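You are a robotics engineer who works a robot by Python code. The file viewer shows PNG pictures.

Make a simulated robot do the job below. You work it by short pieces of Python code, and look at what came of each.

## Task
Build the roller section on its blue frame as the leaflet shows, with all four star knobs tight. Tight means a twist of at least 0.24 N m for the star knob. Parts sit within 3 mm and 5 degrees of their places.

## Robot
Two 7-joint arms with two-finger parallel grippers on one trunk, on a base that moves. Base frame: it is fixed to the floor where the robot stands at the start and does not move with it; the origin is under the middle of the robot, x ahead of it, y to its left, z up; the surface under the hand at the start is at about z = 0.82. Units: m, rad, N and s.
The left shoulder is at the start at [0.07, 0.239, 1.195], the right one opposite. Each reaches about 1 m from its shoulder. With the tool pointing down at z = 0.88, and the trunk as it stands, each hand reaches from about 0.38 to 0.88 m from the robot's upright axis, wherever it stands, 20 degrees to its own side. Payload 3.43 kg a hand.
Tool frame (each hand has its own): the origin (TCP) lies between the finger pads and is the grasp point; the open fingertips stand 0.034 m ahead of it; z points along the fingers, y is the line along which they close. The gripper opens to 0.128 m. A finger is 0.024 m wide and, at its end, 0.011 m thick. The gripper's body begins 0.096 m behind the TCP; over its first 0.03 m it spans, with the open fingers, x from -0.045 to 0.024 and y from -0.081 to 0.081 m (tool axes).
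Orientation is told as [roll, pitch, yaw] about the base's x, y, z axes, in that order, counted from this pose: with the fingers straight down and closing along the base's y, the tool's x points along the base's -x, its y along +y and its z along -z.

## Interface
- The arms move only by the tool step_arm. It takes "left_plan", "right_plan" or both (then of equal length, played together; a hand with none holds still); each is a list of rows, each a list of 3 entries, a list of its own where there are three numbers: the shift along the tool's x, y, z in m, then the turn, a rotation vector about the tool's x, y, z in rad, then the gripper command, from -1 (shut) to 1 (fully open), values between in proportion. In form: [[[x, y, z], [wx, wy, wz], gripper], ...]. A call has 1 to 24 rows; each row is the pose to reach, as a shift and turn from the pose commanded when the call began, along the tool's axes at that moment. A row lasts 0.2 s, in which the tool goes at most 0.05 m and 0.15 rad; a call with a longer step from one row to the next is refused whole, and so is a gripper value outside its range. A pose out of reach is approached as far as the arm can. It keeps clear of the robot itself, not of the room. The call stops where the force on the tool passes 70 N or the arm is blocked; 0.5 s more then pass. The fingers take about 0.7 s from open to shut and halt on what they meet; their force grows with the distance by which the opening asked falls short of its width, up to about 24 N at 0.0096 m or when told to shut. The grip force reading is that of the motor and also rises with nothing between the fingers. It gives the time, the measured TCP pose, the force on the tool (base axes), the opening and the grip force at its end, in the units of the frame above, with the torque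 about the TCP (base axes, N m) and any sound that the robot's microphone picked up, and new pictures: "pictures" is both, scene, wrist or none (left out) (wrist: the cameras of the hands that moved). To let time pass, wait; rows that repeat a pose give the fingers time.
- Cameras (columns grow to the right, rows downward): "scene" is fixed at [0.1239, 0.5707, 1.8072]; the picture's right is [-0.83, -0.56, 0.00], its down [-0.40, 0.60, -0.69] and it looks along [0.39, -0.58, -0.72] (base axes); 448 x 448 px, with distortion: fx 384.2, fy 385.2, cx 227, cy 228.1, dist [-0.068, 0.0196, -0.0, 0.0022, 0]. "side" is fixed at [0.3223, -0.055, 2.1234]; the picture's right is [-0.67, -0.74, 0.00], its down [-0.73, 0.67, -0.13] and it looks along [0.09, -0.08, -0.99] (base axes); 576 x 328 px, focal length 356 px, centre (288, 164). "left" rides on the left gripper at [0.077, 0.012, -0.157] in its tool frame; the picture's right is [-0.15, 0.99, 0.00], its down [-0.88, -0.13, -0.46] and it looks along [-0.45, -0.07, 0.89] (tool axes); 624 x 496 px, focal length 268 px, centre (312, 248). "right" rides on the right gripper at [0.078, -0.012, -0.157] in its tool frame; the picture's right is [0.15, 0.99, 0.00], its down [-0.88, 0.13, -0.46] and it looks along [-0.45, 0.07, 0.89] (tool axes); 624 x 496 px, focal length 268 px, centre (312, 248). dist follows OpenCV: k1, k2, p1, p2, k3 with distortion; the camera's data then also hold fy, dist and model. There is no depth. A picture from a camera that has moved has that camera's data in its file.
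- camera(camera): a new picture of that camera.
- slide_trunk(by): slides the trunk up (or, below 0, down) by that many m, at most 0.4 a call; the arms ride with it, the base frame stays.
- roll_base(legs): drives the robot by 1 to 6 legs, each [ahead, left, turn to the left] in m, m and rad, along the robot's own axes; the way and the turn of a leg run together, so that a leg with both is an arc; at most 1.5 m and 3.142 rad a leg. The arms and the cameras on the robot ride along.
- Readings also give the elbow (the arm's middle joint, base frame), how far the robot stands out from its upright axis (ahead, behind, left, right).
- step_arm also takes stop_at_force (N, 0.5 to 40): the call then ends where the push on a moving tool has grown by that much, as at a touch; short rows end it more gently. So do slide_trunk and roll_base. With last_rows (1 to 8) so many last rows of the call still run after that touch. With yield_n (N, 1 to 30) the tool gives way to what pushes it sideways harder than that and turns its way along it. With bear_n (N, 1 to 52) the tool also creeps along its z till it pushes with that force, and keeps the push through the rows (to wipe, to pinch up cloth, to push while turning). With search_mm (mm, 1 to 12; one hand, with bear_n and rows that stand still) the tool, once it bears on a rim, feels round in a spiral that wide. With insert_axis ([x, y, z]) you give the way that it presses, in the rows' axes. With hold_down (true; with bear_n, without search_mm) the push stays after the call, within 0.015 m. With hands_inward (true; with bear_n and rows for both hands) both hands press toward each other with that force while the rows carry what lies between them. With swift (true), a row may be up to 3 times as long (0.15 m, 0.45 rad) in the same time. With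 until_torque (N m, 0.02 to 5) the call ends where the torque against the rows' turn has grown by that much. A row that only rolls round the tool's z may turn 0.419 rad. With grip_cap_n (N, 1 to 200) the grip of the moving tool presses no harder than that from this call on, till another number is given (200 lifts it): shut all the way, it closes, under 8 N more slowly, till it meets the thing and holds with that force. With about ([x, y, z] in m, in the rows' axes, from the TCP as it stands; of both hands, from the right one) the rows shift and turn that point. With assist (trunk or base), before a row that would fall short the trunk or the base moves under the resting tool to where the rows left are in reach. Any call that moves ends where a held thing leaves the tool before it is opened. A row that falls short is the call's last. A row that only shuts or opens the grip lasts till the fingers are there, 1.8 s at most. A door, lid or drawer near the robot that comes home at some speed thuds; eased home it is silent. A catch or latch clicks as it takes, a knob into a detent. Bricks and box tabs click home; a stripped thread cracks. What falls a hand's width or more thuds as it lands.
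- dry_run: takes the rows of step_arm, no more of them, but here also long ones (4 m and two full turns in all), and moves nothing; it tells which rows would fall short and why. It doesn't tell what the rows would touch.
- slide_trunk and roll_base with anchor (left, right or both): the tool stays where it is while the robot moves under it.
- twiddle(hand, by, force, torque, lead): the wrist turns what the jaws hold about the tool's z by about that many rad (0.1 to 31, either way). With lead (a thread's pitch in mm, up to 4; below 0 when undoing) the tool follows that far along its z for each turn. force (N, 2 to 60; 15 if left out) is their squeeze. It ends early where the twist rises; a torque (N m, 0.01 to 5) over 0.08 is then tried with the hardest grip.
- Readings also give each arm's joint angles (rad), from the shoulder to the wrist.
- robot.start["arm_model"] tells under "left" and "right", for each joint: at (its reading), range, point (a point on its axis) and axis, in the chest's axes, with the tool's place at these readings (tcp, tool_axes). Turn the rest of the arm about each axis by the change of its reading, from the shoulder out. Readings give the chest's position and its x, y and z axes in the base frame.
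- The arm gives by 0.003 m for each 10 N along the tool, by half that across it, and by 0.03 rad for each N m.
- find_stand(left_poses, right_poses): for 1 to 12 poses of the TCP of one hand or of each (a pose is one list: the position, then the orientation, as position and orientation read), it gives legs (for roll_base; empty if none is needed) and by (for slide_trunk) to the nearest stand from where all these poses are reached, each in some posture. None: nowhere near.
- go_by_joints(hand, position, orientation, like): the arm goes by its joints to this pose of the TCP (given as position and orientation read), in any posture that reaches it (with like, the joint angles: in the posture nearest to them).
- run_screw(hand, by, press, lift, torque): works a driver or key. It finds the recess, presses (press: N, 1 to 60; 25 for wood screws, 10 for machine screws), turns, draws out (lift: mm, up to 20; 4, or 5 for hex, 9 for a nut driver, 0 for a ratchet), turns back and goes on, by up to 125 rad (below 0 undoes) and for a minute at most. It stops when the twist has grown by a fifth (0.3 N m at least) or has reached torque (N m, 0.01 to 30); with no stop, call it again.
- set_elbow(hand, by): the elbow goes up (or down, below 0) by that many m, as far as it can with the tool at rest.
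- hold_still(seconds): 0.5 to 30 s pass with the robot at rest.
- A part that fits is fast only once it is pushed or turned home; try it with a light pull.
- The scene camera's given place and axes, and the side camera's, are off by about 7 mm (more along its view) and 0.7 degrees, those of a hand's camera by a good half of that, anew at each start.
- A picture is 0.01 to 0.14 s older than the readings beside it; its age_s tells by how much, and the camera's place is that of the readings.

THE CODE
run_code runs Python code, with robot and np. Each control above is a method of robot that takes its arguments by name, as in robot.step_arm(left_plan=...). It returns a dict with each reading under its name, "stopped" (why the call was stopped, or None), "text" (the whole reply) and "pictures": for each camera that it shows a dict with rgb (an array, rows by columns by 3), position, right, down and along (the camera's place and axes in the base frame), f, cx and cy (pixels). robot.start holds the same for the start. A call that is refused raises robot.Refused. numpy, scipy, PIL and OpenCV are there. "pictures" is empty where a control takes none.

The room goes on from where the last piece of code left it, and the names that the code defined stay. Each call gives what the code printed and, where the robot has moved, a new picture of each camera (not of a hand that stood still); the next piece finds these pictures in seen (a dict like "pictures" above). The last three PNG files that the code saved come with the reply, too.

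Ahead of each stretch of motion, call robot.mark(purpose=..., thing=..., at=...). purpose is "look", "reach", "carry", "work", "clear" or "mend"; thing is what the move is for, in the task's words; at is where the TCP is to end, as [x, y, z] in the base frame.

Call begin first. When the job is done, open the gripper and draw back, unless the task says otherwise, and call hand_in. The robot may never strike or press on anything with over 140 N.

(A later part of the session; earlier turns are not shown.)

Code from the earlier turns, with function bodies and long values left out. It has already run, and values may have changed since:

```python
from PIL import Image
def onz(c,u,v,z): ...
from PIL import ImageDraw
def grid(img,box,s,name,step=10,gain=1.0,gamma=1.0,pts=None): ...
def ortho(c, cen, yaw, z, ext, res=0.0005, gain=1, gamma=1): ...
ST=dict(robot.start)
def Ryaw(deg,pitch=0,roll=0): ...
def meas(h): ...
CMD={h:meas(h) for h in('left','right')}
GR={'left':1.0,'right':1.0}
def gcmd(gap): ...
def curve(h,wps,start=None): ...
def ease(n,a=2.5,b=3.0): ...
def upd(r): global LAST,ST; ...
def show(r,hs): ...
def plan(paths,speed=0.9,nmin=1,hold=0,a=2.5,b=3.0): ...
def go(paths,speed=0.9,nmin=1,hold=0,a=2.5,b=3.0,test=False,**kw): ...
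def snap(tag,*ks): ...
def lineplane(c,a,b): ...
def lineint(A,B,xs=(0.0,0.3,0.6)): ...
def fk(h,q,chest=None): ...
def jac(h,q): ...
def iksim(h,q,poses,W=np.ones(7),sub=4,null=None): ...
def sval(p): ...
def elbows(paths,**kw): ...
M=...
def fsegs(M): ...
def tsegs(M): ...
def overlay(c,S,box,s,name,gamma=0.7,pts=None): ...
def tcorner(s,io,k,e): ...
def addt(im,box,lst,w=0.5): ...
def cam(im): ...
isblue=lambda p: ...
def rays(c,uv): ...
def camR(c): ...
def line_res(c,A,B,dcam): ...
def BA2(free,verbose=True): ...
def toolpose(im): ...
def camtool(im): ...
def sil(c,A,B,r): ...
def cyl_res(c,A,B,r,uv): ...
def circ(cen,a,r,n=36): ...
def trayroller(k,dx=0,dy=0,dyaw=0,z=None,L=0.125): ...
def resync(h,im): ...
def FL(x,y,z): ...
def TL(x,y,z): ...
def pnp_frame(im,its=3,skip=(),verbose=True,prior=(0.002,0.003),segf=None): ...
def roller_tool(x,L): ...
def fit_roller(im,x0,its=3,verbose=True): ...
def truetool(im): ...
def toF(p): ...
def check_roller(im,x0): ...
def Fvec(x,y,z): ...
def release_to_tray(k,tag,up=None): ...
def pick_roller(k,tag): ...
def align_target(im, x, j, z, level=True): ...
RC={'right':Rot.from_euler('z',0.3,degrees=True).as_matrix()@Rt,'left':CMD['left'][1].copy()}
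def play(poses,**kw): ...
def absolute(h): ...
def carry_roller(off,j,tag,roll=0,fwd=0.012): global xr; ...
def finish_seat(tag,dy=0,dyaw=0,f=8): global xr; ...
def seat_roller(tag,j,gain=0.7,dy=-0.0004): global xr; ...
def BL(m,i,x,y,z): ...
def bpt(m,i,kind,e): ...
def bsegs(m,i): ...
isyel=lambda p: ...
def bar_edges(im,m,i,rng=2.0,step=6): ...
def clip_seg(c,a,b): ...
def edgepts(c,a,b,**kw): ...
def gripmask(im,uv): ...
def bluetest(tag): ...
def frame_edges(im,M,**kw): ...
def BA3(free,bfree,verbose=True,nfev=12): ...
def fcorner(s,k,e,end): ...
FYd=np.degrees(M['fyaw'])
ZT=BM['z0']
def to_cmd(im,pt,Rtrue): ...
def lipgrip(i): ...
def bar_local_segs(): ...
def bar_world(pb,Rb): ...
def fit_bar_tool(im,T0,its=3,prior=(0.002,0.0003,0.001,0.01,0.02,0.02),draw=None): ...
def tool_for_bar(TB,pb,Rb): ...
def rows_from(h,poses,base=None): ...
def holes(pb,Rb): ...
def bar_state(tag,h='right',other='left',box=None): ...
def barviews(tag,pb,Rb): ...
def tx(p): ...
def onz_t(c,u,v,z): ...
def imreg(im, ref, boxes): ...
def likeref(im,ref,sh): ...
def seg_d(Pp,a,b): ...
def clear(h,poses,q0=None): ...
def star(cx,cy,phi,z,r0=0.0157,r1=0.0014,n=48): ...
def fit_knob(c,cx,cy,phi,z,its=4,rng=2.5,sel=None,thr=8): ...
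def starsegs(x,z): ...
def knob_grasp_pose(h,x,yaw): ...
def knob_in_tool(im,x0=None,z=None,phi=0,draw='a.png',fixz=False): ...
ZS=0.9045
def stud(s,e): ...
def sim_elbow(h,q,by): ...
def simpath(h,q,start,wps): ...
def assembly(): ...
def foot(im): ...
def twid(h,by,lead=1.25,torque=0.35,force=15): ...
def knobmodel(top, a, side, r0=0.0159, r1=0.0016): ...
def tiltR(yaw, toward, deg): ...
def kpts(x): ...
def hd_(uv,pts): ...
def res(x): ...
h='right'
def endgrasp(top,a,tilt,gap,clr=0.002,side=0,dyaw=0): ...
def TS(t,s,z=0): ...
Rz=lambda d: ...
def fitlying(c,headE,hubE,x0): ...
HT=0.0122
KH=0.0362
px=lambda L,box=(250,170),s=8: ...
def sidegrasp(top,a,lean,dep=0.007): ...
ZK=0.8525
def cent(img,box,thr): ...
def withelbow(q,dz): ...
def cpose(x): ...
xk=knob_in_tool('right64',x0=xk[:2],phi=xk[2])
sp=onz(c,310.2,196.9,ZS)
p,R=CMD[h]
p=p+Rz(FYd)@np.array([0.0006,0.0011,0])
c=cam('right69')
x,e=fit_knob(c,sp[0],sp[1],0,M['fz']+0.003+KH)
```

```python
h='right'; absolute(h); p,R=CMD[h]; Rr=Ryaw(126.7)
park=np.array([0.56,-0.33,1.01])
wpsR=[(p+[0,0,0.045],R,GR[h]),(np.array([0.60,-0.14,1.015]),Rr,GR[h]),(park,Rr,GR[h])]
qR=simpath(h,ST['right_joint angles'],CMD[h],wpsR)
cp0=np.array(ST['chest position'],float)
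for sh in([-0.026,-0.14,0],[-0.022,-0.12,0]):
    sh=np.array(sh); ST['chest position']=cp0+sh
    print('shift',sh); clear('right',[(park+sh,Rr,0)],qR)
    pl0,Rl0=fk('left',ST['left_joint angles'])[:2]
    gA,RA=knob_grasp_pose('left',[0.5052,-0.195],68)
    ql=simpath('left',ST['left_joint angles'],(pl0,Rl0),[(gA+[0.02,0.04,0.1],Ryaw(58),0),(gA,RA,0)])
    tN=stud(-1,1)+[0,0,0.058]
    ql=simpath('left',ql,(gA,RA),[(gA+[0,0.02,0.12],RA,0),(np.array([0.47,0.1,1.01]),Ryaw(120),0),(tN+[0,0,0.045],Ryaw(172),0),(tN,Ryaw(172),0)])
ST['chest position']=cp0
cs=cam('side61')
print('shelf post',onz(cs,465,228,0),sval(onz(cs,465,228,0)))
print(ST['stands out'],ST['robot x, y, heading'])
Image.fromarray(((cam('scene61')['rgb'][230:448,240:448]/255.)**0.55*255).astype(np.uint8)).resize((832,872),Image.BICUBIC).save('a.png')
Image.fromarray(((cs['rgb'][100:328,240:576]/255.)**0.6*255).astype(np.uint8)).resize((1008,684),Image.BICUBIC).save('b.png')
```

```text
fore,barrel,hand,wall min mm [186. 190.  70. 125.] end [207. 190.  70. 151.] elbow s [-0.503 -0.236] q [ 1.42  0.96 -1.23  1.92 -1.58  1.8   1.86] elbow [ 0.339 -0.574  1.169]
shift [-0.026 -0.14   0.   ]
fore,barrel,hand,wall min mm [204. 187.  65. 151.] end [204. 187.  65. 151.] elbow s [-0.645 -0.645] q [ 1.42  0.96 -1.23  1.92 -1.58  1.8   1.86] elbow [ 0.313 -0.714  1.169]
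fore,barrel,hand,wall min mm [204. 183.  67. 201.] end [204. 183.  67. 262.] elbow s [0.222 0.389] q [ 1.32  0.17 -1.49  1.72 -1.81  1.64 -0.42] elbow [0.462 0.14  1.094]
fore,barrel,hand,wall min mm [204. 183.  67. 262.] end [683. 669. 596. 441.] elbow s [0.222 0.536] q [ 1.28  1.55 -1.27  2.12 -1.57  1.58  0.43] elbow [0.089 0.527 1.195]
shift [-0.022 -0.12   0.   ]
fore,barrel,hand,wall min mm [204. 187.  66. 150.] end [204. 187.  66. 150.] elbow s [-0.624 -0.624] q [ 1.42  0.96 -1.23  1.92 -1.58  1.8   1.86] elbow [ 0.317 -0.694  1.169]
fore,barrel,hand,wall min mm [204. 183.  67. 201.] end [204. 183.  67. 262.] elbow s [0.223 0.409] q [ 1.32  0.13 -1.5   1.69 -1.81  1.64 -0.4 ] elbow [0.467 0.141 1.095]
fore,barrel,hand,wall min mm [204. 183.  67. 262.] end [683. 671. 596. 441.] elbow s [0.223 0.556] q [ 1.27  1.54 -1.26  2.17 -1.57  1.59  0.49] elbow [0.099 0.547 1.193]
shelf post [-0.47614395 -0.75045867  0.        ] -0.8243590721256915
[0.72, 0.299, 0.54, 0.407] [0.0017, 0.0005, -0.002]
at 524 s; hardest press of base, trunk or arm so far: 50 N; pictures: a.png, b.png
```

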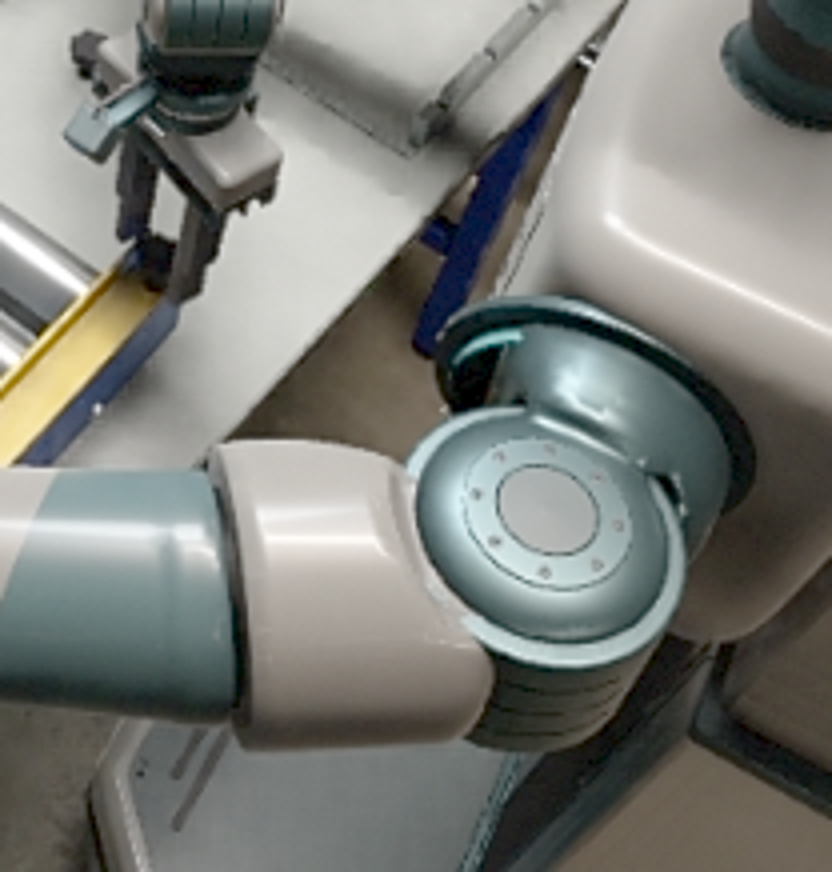

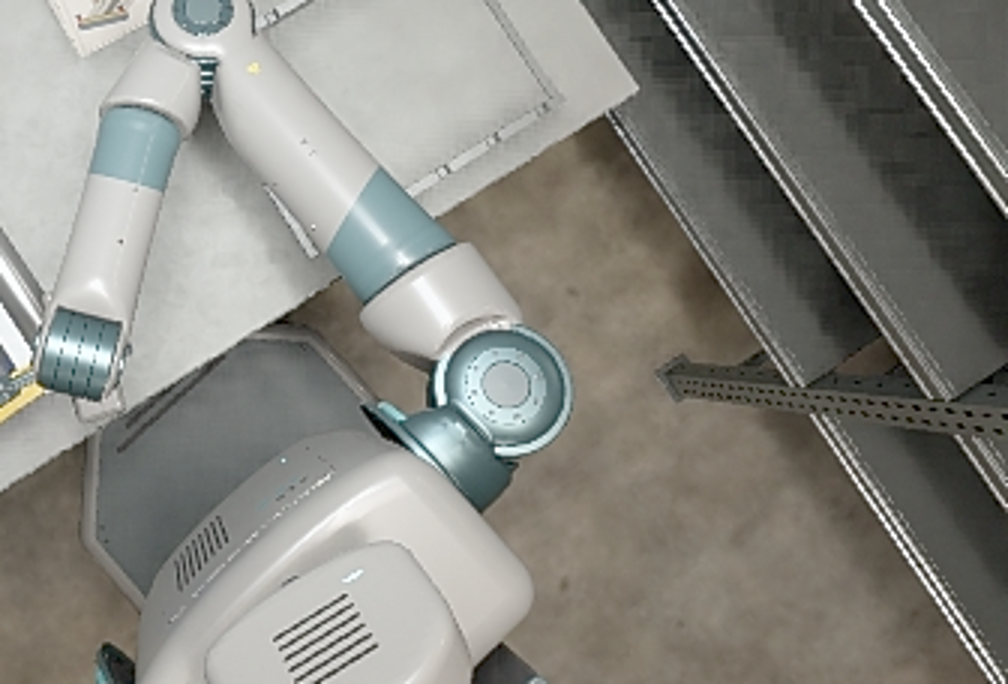

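```python
robot.mark(purpose='clear',thing='star knob',at=[float(v) for v in park])
r=go({'right':wpsR},speed=0.85,a=4)
print(sval(ST['right_elbow']))
if not r['stopped'] and sval(ST['right_elbow'])>-0.55:
    robot.mark(purpose='reach',thing='star knob',at=[float(v) for v in gA])
    r=robot.roll_base(legs=[[-0.026,-0.14,0]]); upd(r)
    print(r['text'])
```

```text
t 527.5 stopped: None
right pos [0.5587, -0.3311, 1.0089] rpy [-0.06, -0.17, 126.68] F [0.7, -0.2, 0.7] T [0.0, -0.01, 0.01] gap 0.053 gf 0.1
   q [1.497, 0.979, -1.316, 1.925, -1.541, 1.765, 1.871] elbow [0.3353, -0.5824, 1.1837] err mm [-1.3, -1.1, -1.1]
  > right joints allow a turn about the tool's z of: [1.047, -4.712]
  > hardest press of base, trunk or arm so far: 50 N
  > stops so far: 1
-0.5114746
time: 529.3
left_position: [0.6336, 0.0604, 1.0024]
left_orientation: [-0.002, -0.001, 0.147]
left_force: [0.4, -0.9, 0.5]
left_ft_torque: [0.02, -0.03, 0.02]
left_finger_gap: 0.0496
left_gripper_force: 0.0
left_joint angles: [1.515, 0.609, -1.353, 1.588, -1.618, 1.752, -2.021]
left_elbow: [0.4115, 0.3169, 1.1797]
right_position: [0.5307, -0.4701, 1.0083]
right_orientation: [-0.003, 0.001, 2.21]
right_force: [0.1, 0.1, 0.7]
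right_ft_torque: [0.0, 0.0, 0.0]
right_finger_gap: 0.053
right_gripper_force: 0.1
right_joint angles: [1.497, 0.981, -1.316, 1.932, -1.545, 1.763, 1.876]
right_elbow: [0.308, -0.7169, 1.1849]
trunk travel left (down, up): [-0.673, 0.267]
robot x, y, heading: [-0.0271, -0.1405, -0.002]
stands out: [0.712, 0.299, 0.536, 0.659]
chest position: [-0.0203, -0.1415, 1.1925]
chest axes: [[1.0, -0.0024, -0.0041], [0.0024, 1.0, 0.0018], [0.0041, -0.0018, 1.0]]
hardest press of base, trunk or arm so far: 50 N
stops so far: 1
at 529 s; hardest press of base, trunk or arm so far: 50 N; pictures: scene, right, left, side
```

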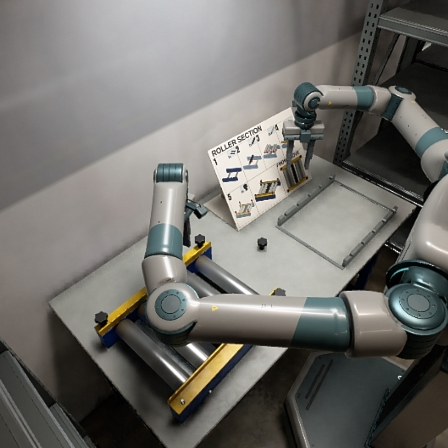

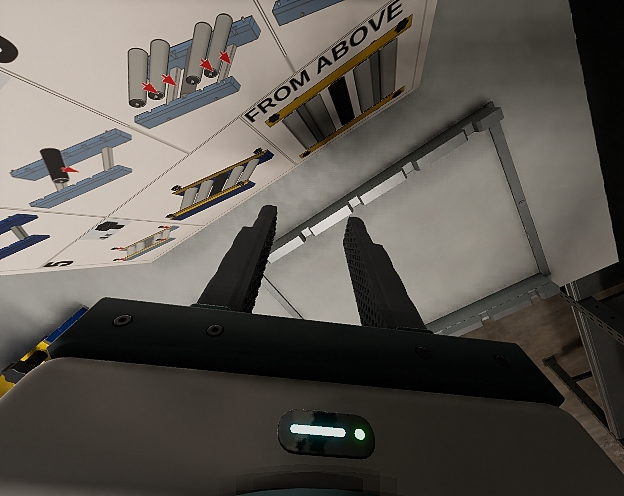

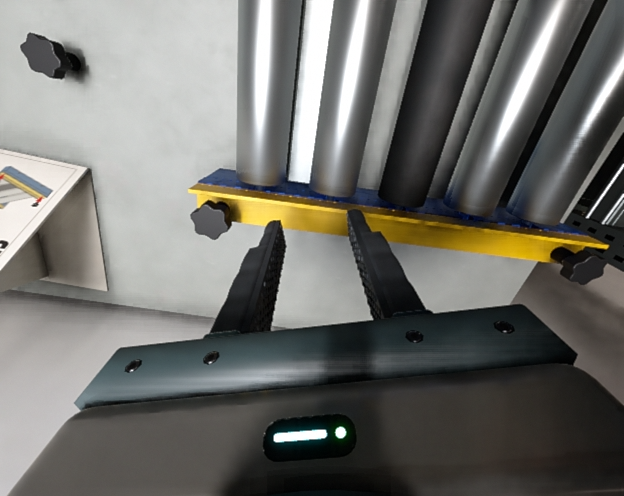

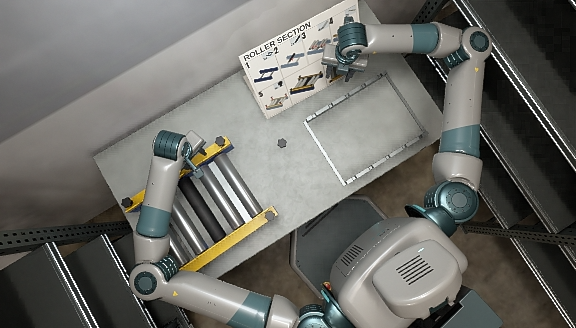

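```python
h='left'
snap('70','left'); c=cam('left70')
CMD['right']=meas('right'); resync(h,'left70'); RC[h]=CMD[h][1].copy()
pA=onz(c,43,55,ZK); print(pA)
xA,e=fit_knob(c,pA[0],pA[1],np.radians(8),ZK,rng=3)
overlay(c,assembly()+starsegs(xA,ZK),(0,0,624,330),2,'a.png',gamma=0.7)
gA,RA=knob_grasp_pose(h,[0.5052,-0.195],68); p,R=CMD[h]
wps=[(np.array([0.565,-0.07,1.0]),Ryaw(35),gcmd(0.056)),(gA+[0.008,0.018,0.085],Ryaw(62),gcmd(0.056)),(gA+[0,0,0.04],RA,gcmd(0.056))]
q=simpath(h,ST['left_joint angles'],CMD[h],wps)
rr=go({h:wps},test=True)
```

```text
[ 0.5051091  -0.19504935  0.8525    ]
knob [ 0.5053 -0.1976] phi 8.2 [15.78  1.56] 98
fore,barrel,hand,wall min mm [224. 204.  86. 198.] end [224. 204.  86. 262.] elbow s [0.222 0.384] q [ 1.39  0.17 -1.45  1.74 -1.74  1.68 -0.41] elbow [0.467 0.139 1.119]
11 rows every row is in reach
at 529 s; hardest press of base, trunk or arm so far: 50 N; pictures: scene, side, a.png
```

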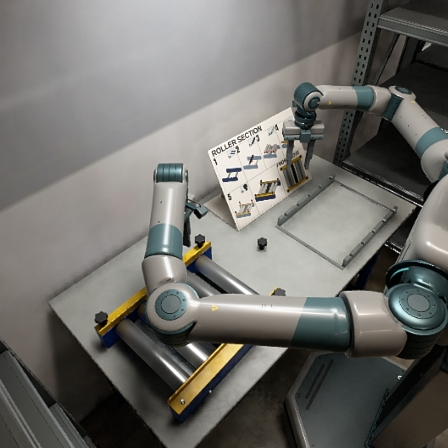

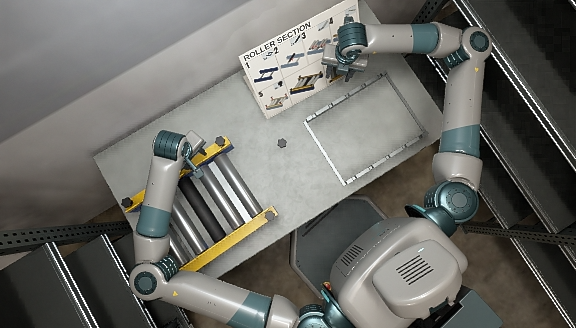

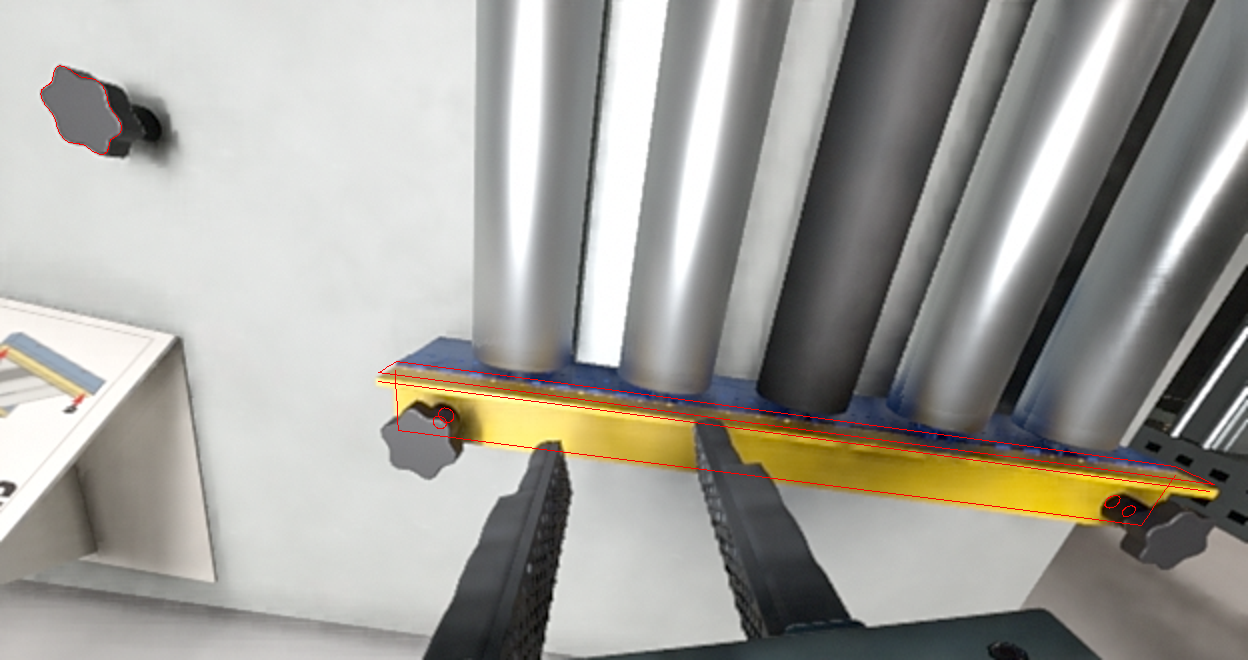

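```python
gA,RA=knob_grasp_pose(h,[0.5052,-0.1965],68)
wps=[(np.array([0.565,-0.07,1.0]),Ryaw(35),gcmd(0.056)),(gA+[0.008,0.018,0.085],Ryaw(62),gcmd(0.056)),(gA+[0,0,0.04],RA,gcmd(0.056))]
robot.mark(purpose='reach',thing='star knob',at=[float(v) for v in gA])
r=go({h:wps},speed=0.8,b=4)
snap('71','left'); c=cam('left71')
x,e=fit_knob(c,0.5052,-0.1965,np.radians(8),ZK)
overlay(c,starsegs(x,ZK)+starsegs(x,ZK-HT),(250,150,390,270),8,'a.png',gamma=0.6,pts=e)
```

```text
t 532.2 stopped: None
left pos [0.5085, -0.1932, 0.9156] rpy [-0.17, -0.06, 68.12] F [-0.4, 0.1, -0.6] T [0.02, -0.02, 0.0] gap 0.0565 gf 0.0
   q [1.442, 0.18, -1.503, 1.754, -1.696, 1.634, -0.386] elbow [0.4709, 0.1445, 1.1345] err mm [2.3, 3.0, 0.1]
  > left joints allow a turn about the tool's z of: [2.618, -3.491]
  > hardest press of base, trunk or arm so far: 50 N
  > stops so far: 1
knob [ 0.5053 -0.1955] phi 8.3 [17.24  1.39] 73
at 532 s; hardest press of base, trunk or arm so far: 50 N; pictures: scene, left, side, a.png
```

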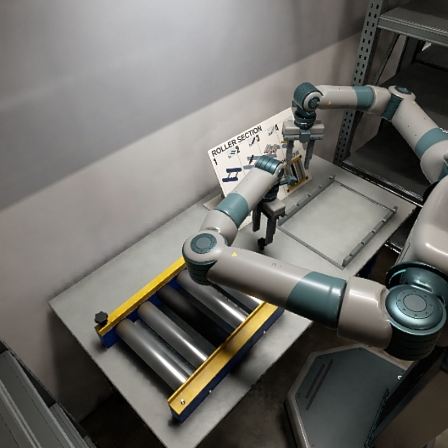

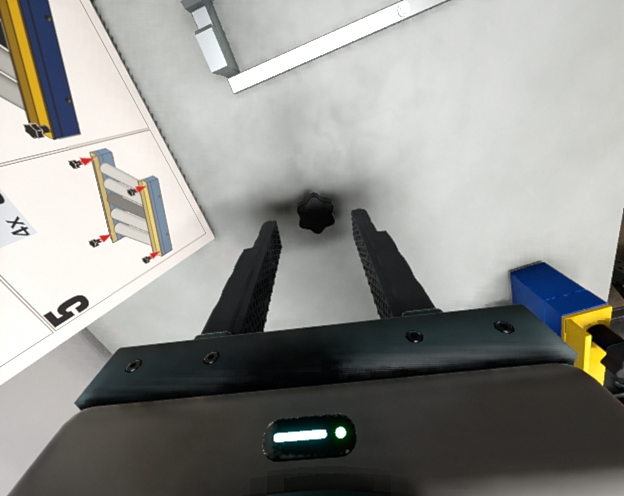

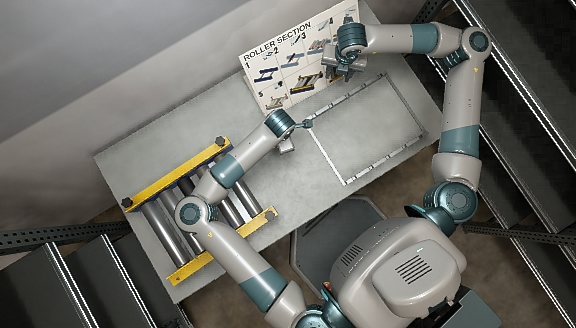

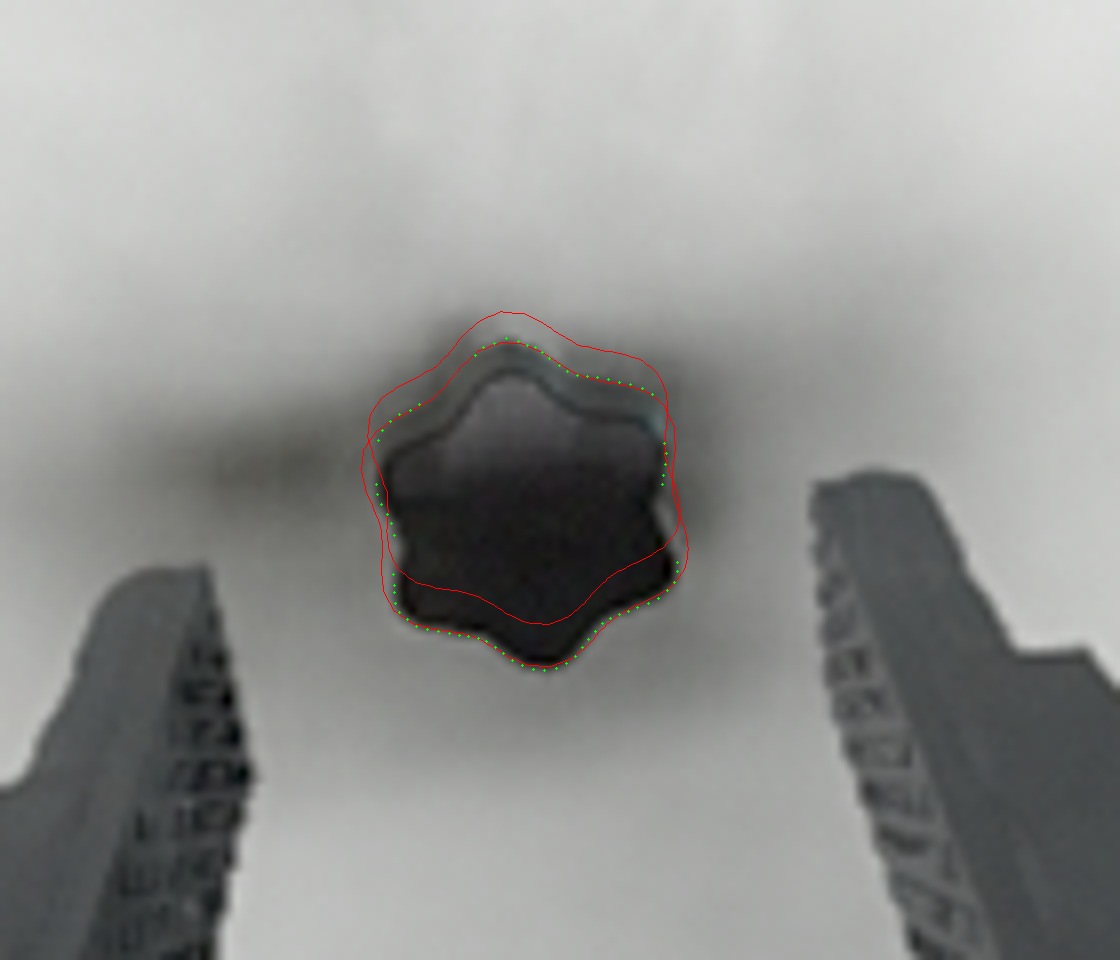

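```python
p0_=onz(c,250+528/8-.5,150+520/8-.5,ZK)
x,e=fit_knob(c,p0_[0],p0_[1],x[2],ZK,rng=1.5)
overlay(c,starsegs(x,ZK)+starsegs(x,ZK-HT),(250,150,390,270),8,'b.png',gamma=0.6,pts=e)
if x[3]<0.0163:
    g,Rg=knob_grasp_pose(h,x,68.2); resync(h,'left71'); t,Rn=to_cmd('left71',g,Rg)
    r=go({h:[(t+[0,0,0.02],Rn,gcmd(0.056)),(t,Rn,gcmd(0.05))]},speed=0.2,stop_at_force=4)
    snap('72','left'); xk=knob_in_tool('left72')
```

```text
knob [ 0.5061 -0.1939] phi 7.4 [15.7   1.54] 96
t 534.6 stopped: None
left pos [0.5055, -0.195, 0.8774] rpy [0.34, 0.34, 68.18] F [0.3, 0.3, -0.5] T [0.05, -0.01, 0.0] gap 0.0507 gf 0.0
   q [1.389, 0.18, -1.539, 1.737, -1.745, 1.593, -0.398] elbow [0.4656, 0.1436, 1.1117] err mm [-1.6, -1.4, 1.9]
  > left joints allow a turn about the tool's z of: [2.618, -3.491]
  > hardest press of base, trunk or arm so far: 50 N
  > stops so far: 1
knob [0.0002 0.0002] phi 0.0 [15.77  1.35] 60
off the axis mm [-0.4 -0.6]
at 535 s; hardest press of base, trunk or arm so far: 50 N; pictures: scene, left, side, b.png, a.png
```

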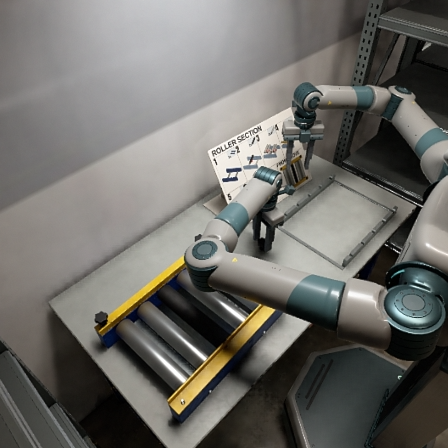

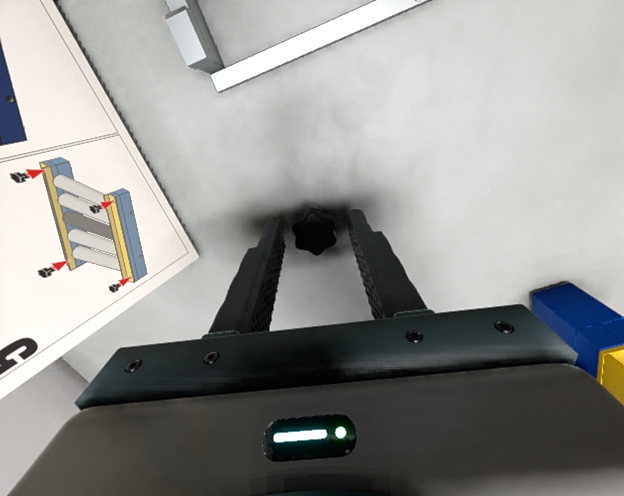

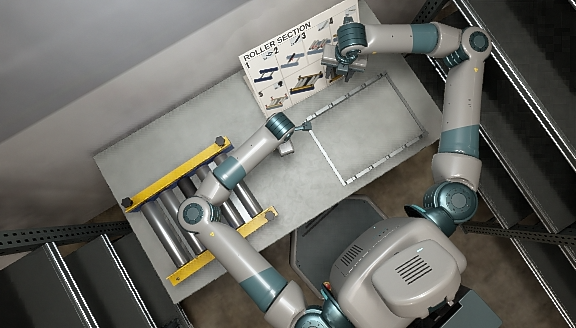

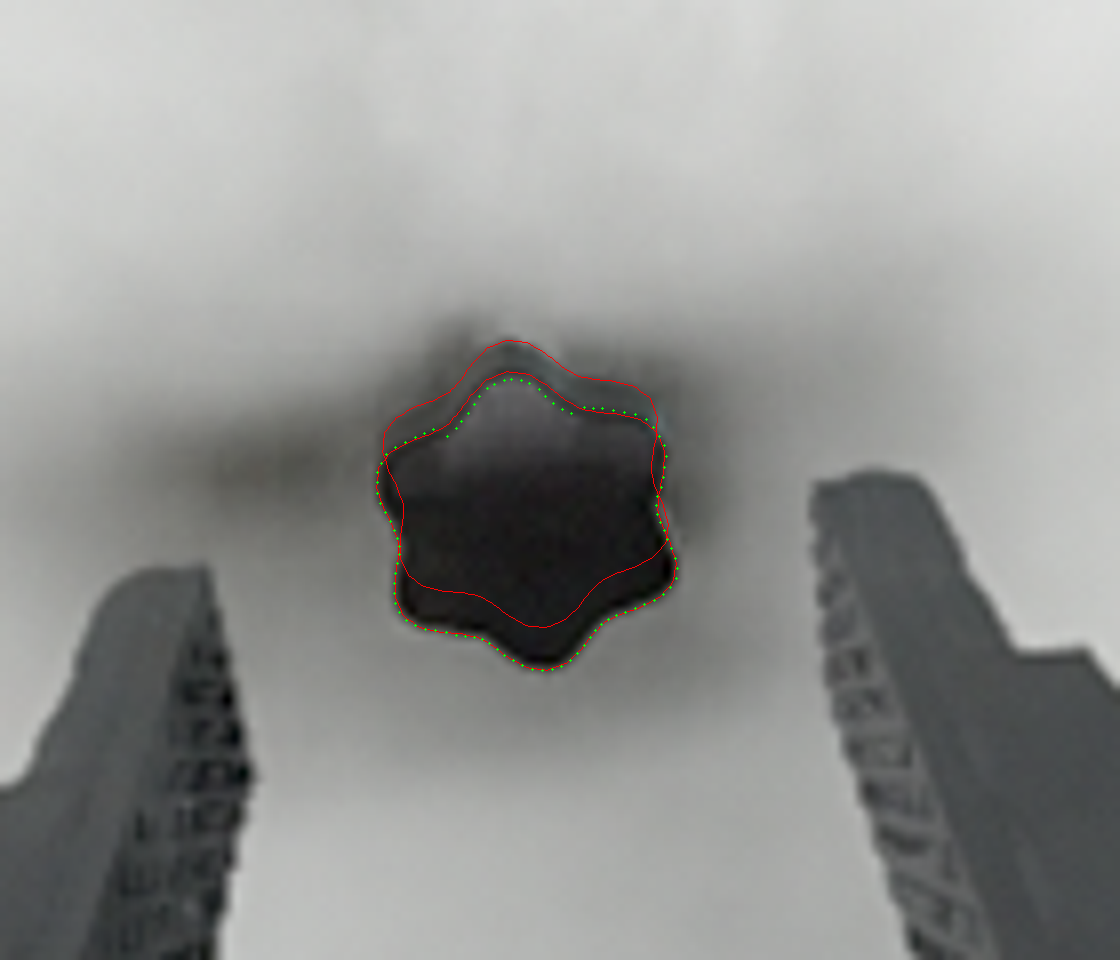

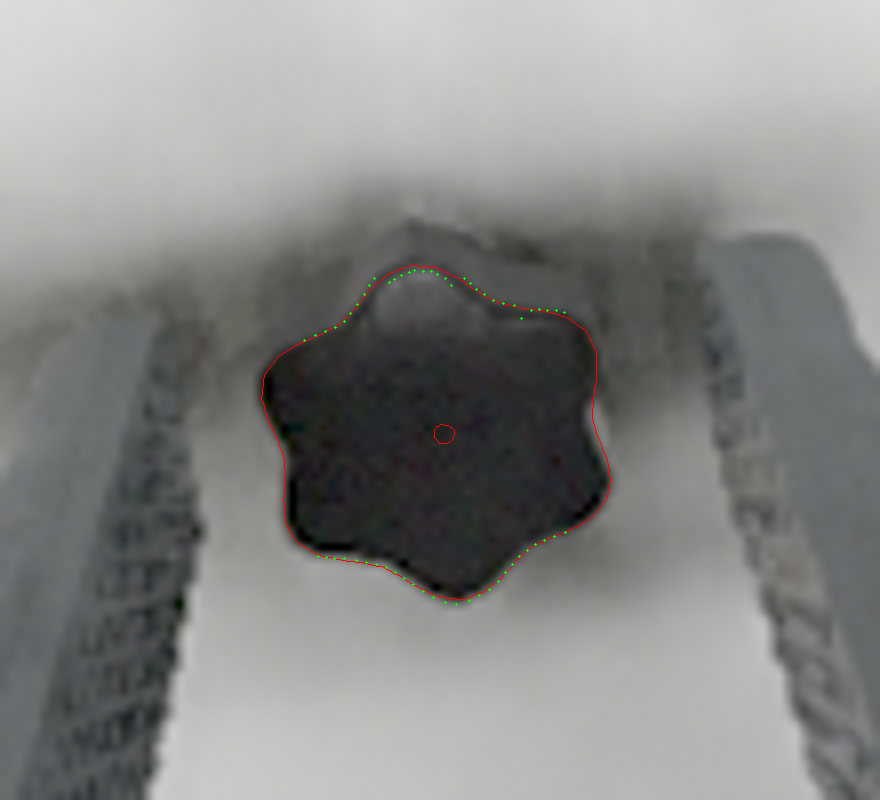

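```python
p,R=CMD[h]; p=p+R@np.array([-0.0004,-0.0006,0.001])
r=play({h:[(p,R,gcmd(0.042)),(p,R,gcmd(0.035)),(p,R,gcmd(0.029)),(p,R,-1)]})
snap('73','left'); xk=knob_in_tool('left73')
KT=np.array([xk[0],xk[1],truetool('left73')[0][2]-ZT]); print(KT)
absolute(h); p,R=CMD[h]
Rk=Ryaw(165); tgt=stud(-1,1)+[0,0,0.045]-Rk@KT
wps=[(p+[0,0.005,0.05],R,-1),(np.array([0.495,-0.11,1.0]),Ryaw(82),-1),(np.array([0.455,0.13,1.015]),Ryaw(122),-1),(tgt,Rk,-1)]
q=simpath(h,ST['left_joint angles'],CMD[h],wps)
rr=go({h:wps},test=True)
```

```text
t 536.1 stopped: None
left pos [0.5069, -0.1955, 0.8765] rpy [0.29, -0.06, 68.18] F [-0.2, -0.1, 0.2] T [-0.03, 0.03, -0.01] gap 0.031 gf 24.0
   q [1.391, 0.176, -1.543, 1.737, -1.747, 1.599, -0.394] elbow [0.4645, 0.1403, 1.1158] err mm [-0.9, -2.0, 2.0]
  > left joints allow a turn about the tool's z of: [2.618, -3.491]
  > hardest press of base, trunk or arm so far: 50 N
  > stops so far: 1
knob [-0.0003  0.0009] phi -0.3 [15.86  1.52] 62
off the axis mm [-0.9  0.1]
[-0.00025235  0.00086556  0.05860367]
fore,barrel,hand,wall min mm [202. 181.  66. 260.] end [699. 686. 609. 439.] elbow s [0.224 0.535] q [ 1.49  1.54 -1.32  2.1  -1.49  1.72  0.31] elbow [0.092 0.526 1.193]
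18 rows every row is in reach
at 536 s; hardest press of base, trunk or arm so far: 50 N; pictures: scene, left, side, a.png
```

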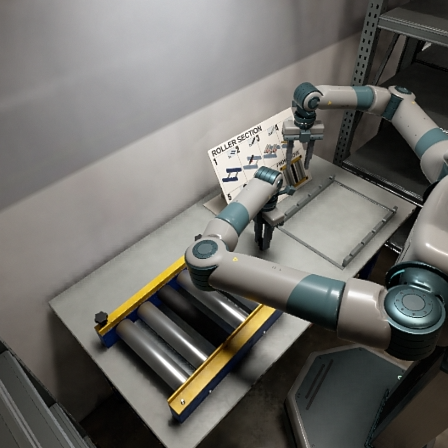

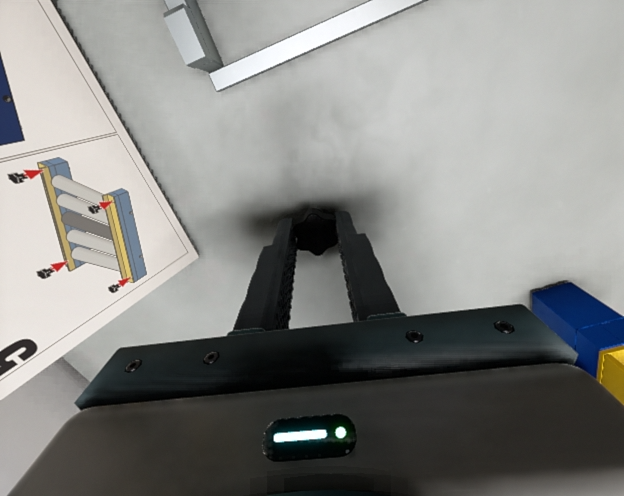

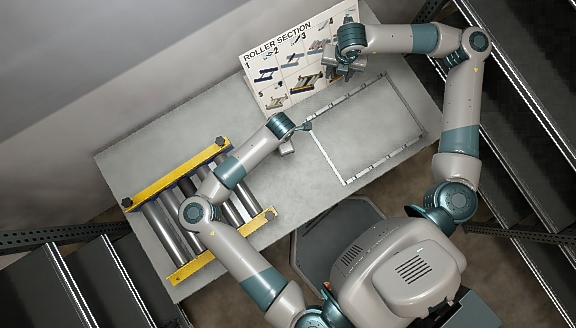

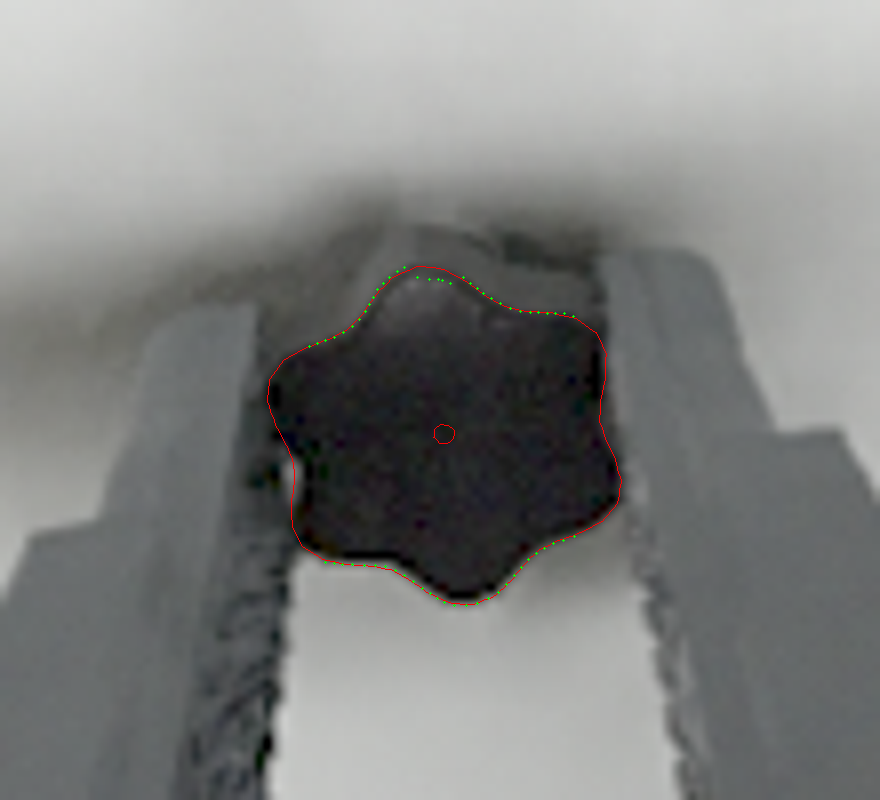

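```python
robot.mark(purpose='carry',thing='star knob',at=[float(v) for v in stud(-1,1)-Rk@KT])
r=go({h:wps},speed=0.8,a=3,b=4)
print('elbow s',sval(ST['left_elbow']))
snap('74','left'); c=cam('left74')
overlay(c,assembly(),(250,130,390,270),8,'a.png',gamma=0.6)
grid(c['rgb'],(290,180,340,220),20,'b.png',step=5,gamma=0.8)
print(foot('left74')-stud(-1,1)); xk=knob_in_tool('left74',draw='c.png')
```

```text
t 541.5 stopped: None
left pos [0.3883, 0.3732, 1.0098] rpy [0.06, 0.17, 164.9] F [0.5, -0.9, -1.0] T [-0.02, -0.01, 0.0] gap 0.031 gf 23.8
   q [1.415, 1.545, -1.241, 2.115, -1.485, 1.717, 0.314] elbow [0.0859, 0.5286, 1.1919] err mm [-1.9, -1.1, 1.7]
  > left joints allow a turn about the tool's z of: [3.316, -2.618]
  > hardest press of base, trunk or arm so far: 50 N
  > stops so far: 1
elbow s 0.5352475999999999
[-0.00102722 -0.00110364  0.04565731]
knob [-0.0007  0.001 ] phi -0.1 [15.5   1.65] 63
off the axis mm [-1.3  0.2]
at 542 s; hardest press of base, trunk or arm so far: 50 N; pictures: scene, left, side, a.png, b.png, c.png
```

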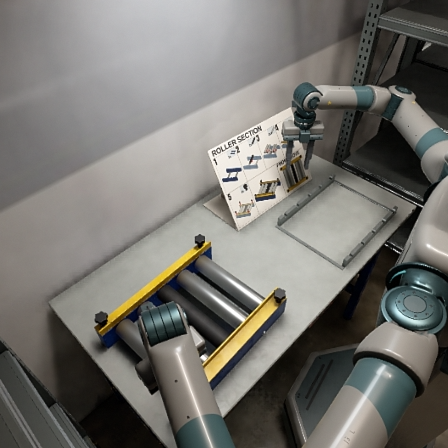

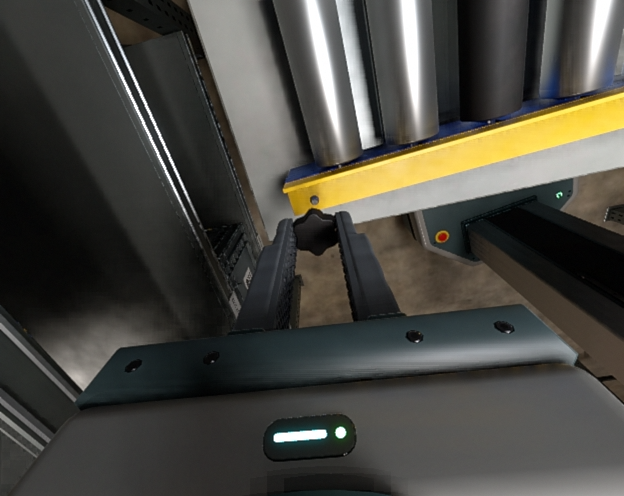

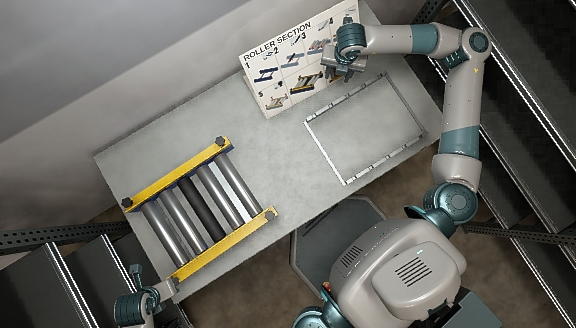

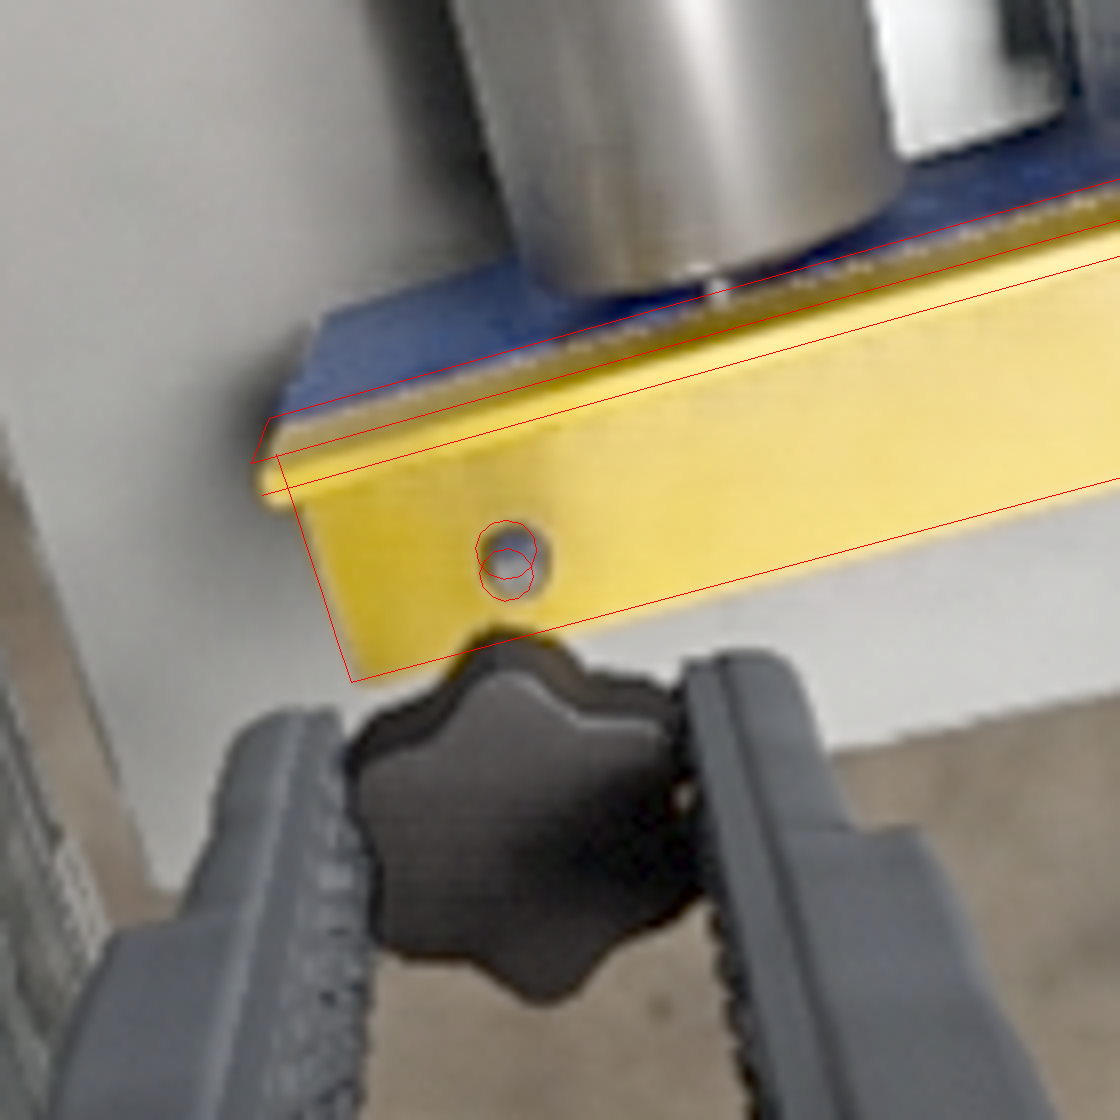

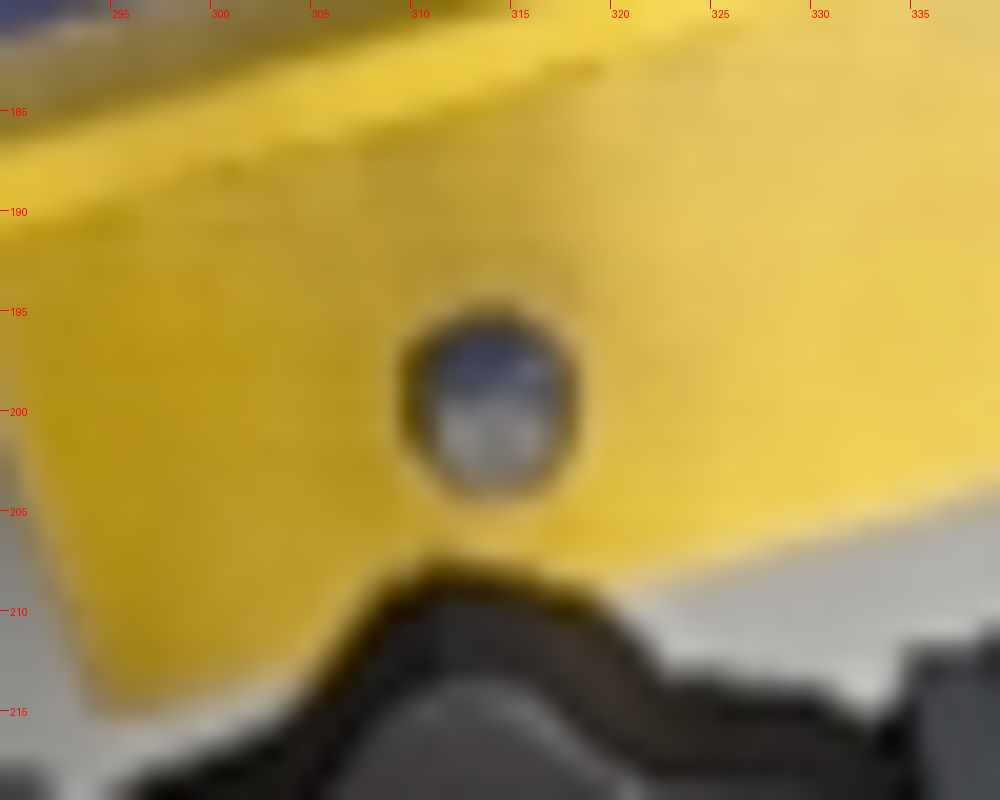

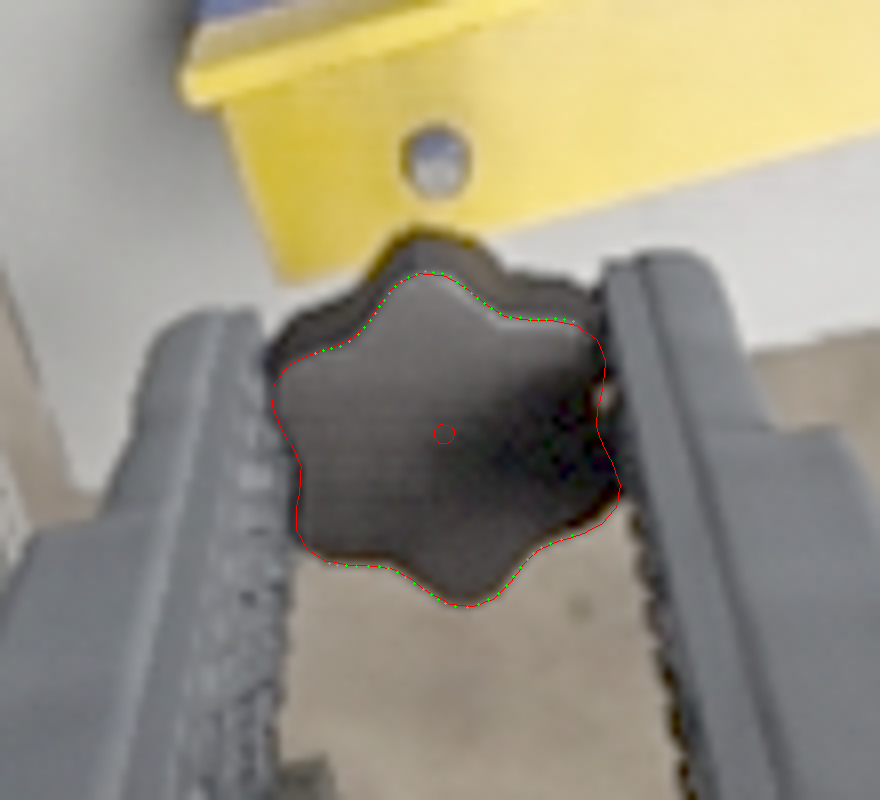

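```python
sp=onz(c,314.1,201.8,ZS); print(sp-stud(-1,1)); KT[:2]=[-0.0005,0.001]
resync(h,'left74'); t,Rn=to_cmd('left74',sp-Rk@KT,Rk)
r=go({h:[(t+[0,0,0.015],Rn,-1),(t-[0,0,0.009],Rn,-1)]},speed=0.16,b=1.0,stop_at_force=5)
snap('75','left'); print(foot('left75')-sp)
ims=[]
for im in('left74','left75'):
    I=ortho(cam(im),sp,np.radians(FYd),0.8935,(-0.025,0.045,-0.045,0.035),res=0.000125,gamma=1.0); d=ImageDraw.Draw(I)
    f=Rz(-FYd)@(foot('left75')-sp)
    for (a,b,col) in((0,0,(255,0,0)),(f[0],f[1],(0,255,0))):
        U=(0.035-b)/0.000125;V=(0.045-a)/0.000125; d.ellipse([U-4,V-4,U+4,V+4],outline=col)
    for yy in(0.0245,): d.line([((0.035-yy)/0.000125,0),((0.035-yy)/0.000125,560)],fill=(255,0,255))
    for xx in(0.024,-0.012): d.line([(0,(0.045-xx)/0.000125),(640,(0.045-xx)/0.000125)],fill=(255,0,255))
    ims.append(np.array(I))
Image.fromarray(np.hstack(ims)).save('a.png'); print(f)
```

```text
[-0.00090274 -0.00100975  0.        ]
t 544.5 stopped: stopped in row 9 (left hand): the force on the tool changed by as much as was asked; the commanded pose now lies on the row's line, as far along as the tool got
left pos [0.3888, 0.3738, 0.9614] rpy [0.06, 0.06, 164.9] F [0.0, 1.6, 1.1] T [0.0, 0.06, -0.01] gap 0.031 gf 24.4
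   q [1.325, 1.553, -1.295, 2.126, -1.56, 1.593, 0.311] elbow [0.0853, 0.5283, 1.1886] err mm [0.0, 0.0, 0.0]
  > left joints allow a turn about the tool's z of: [3.316, -2.618]
  > hardest press of base, trunk or arm so far: 50 N
  > stops so far: 1
  > stopped in row 9 (left hand): the force on the tool changed by as much as was asked; the commanded pose now lies on the row's line, as far along as the tool got
[-0.00035254 -0.00050882 -0.0038504 ]
[-0.00028005 -0.00055205 -0.0038504 ]
at 545 s; hardest press of base, trunk or arm so far: 50 N; pictures: scene, left, side, a.png
```

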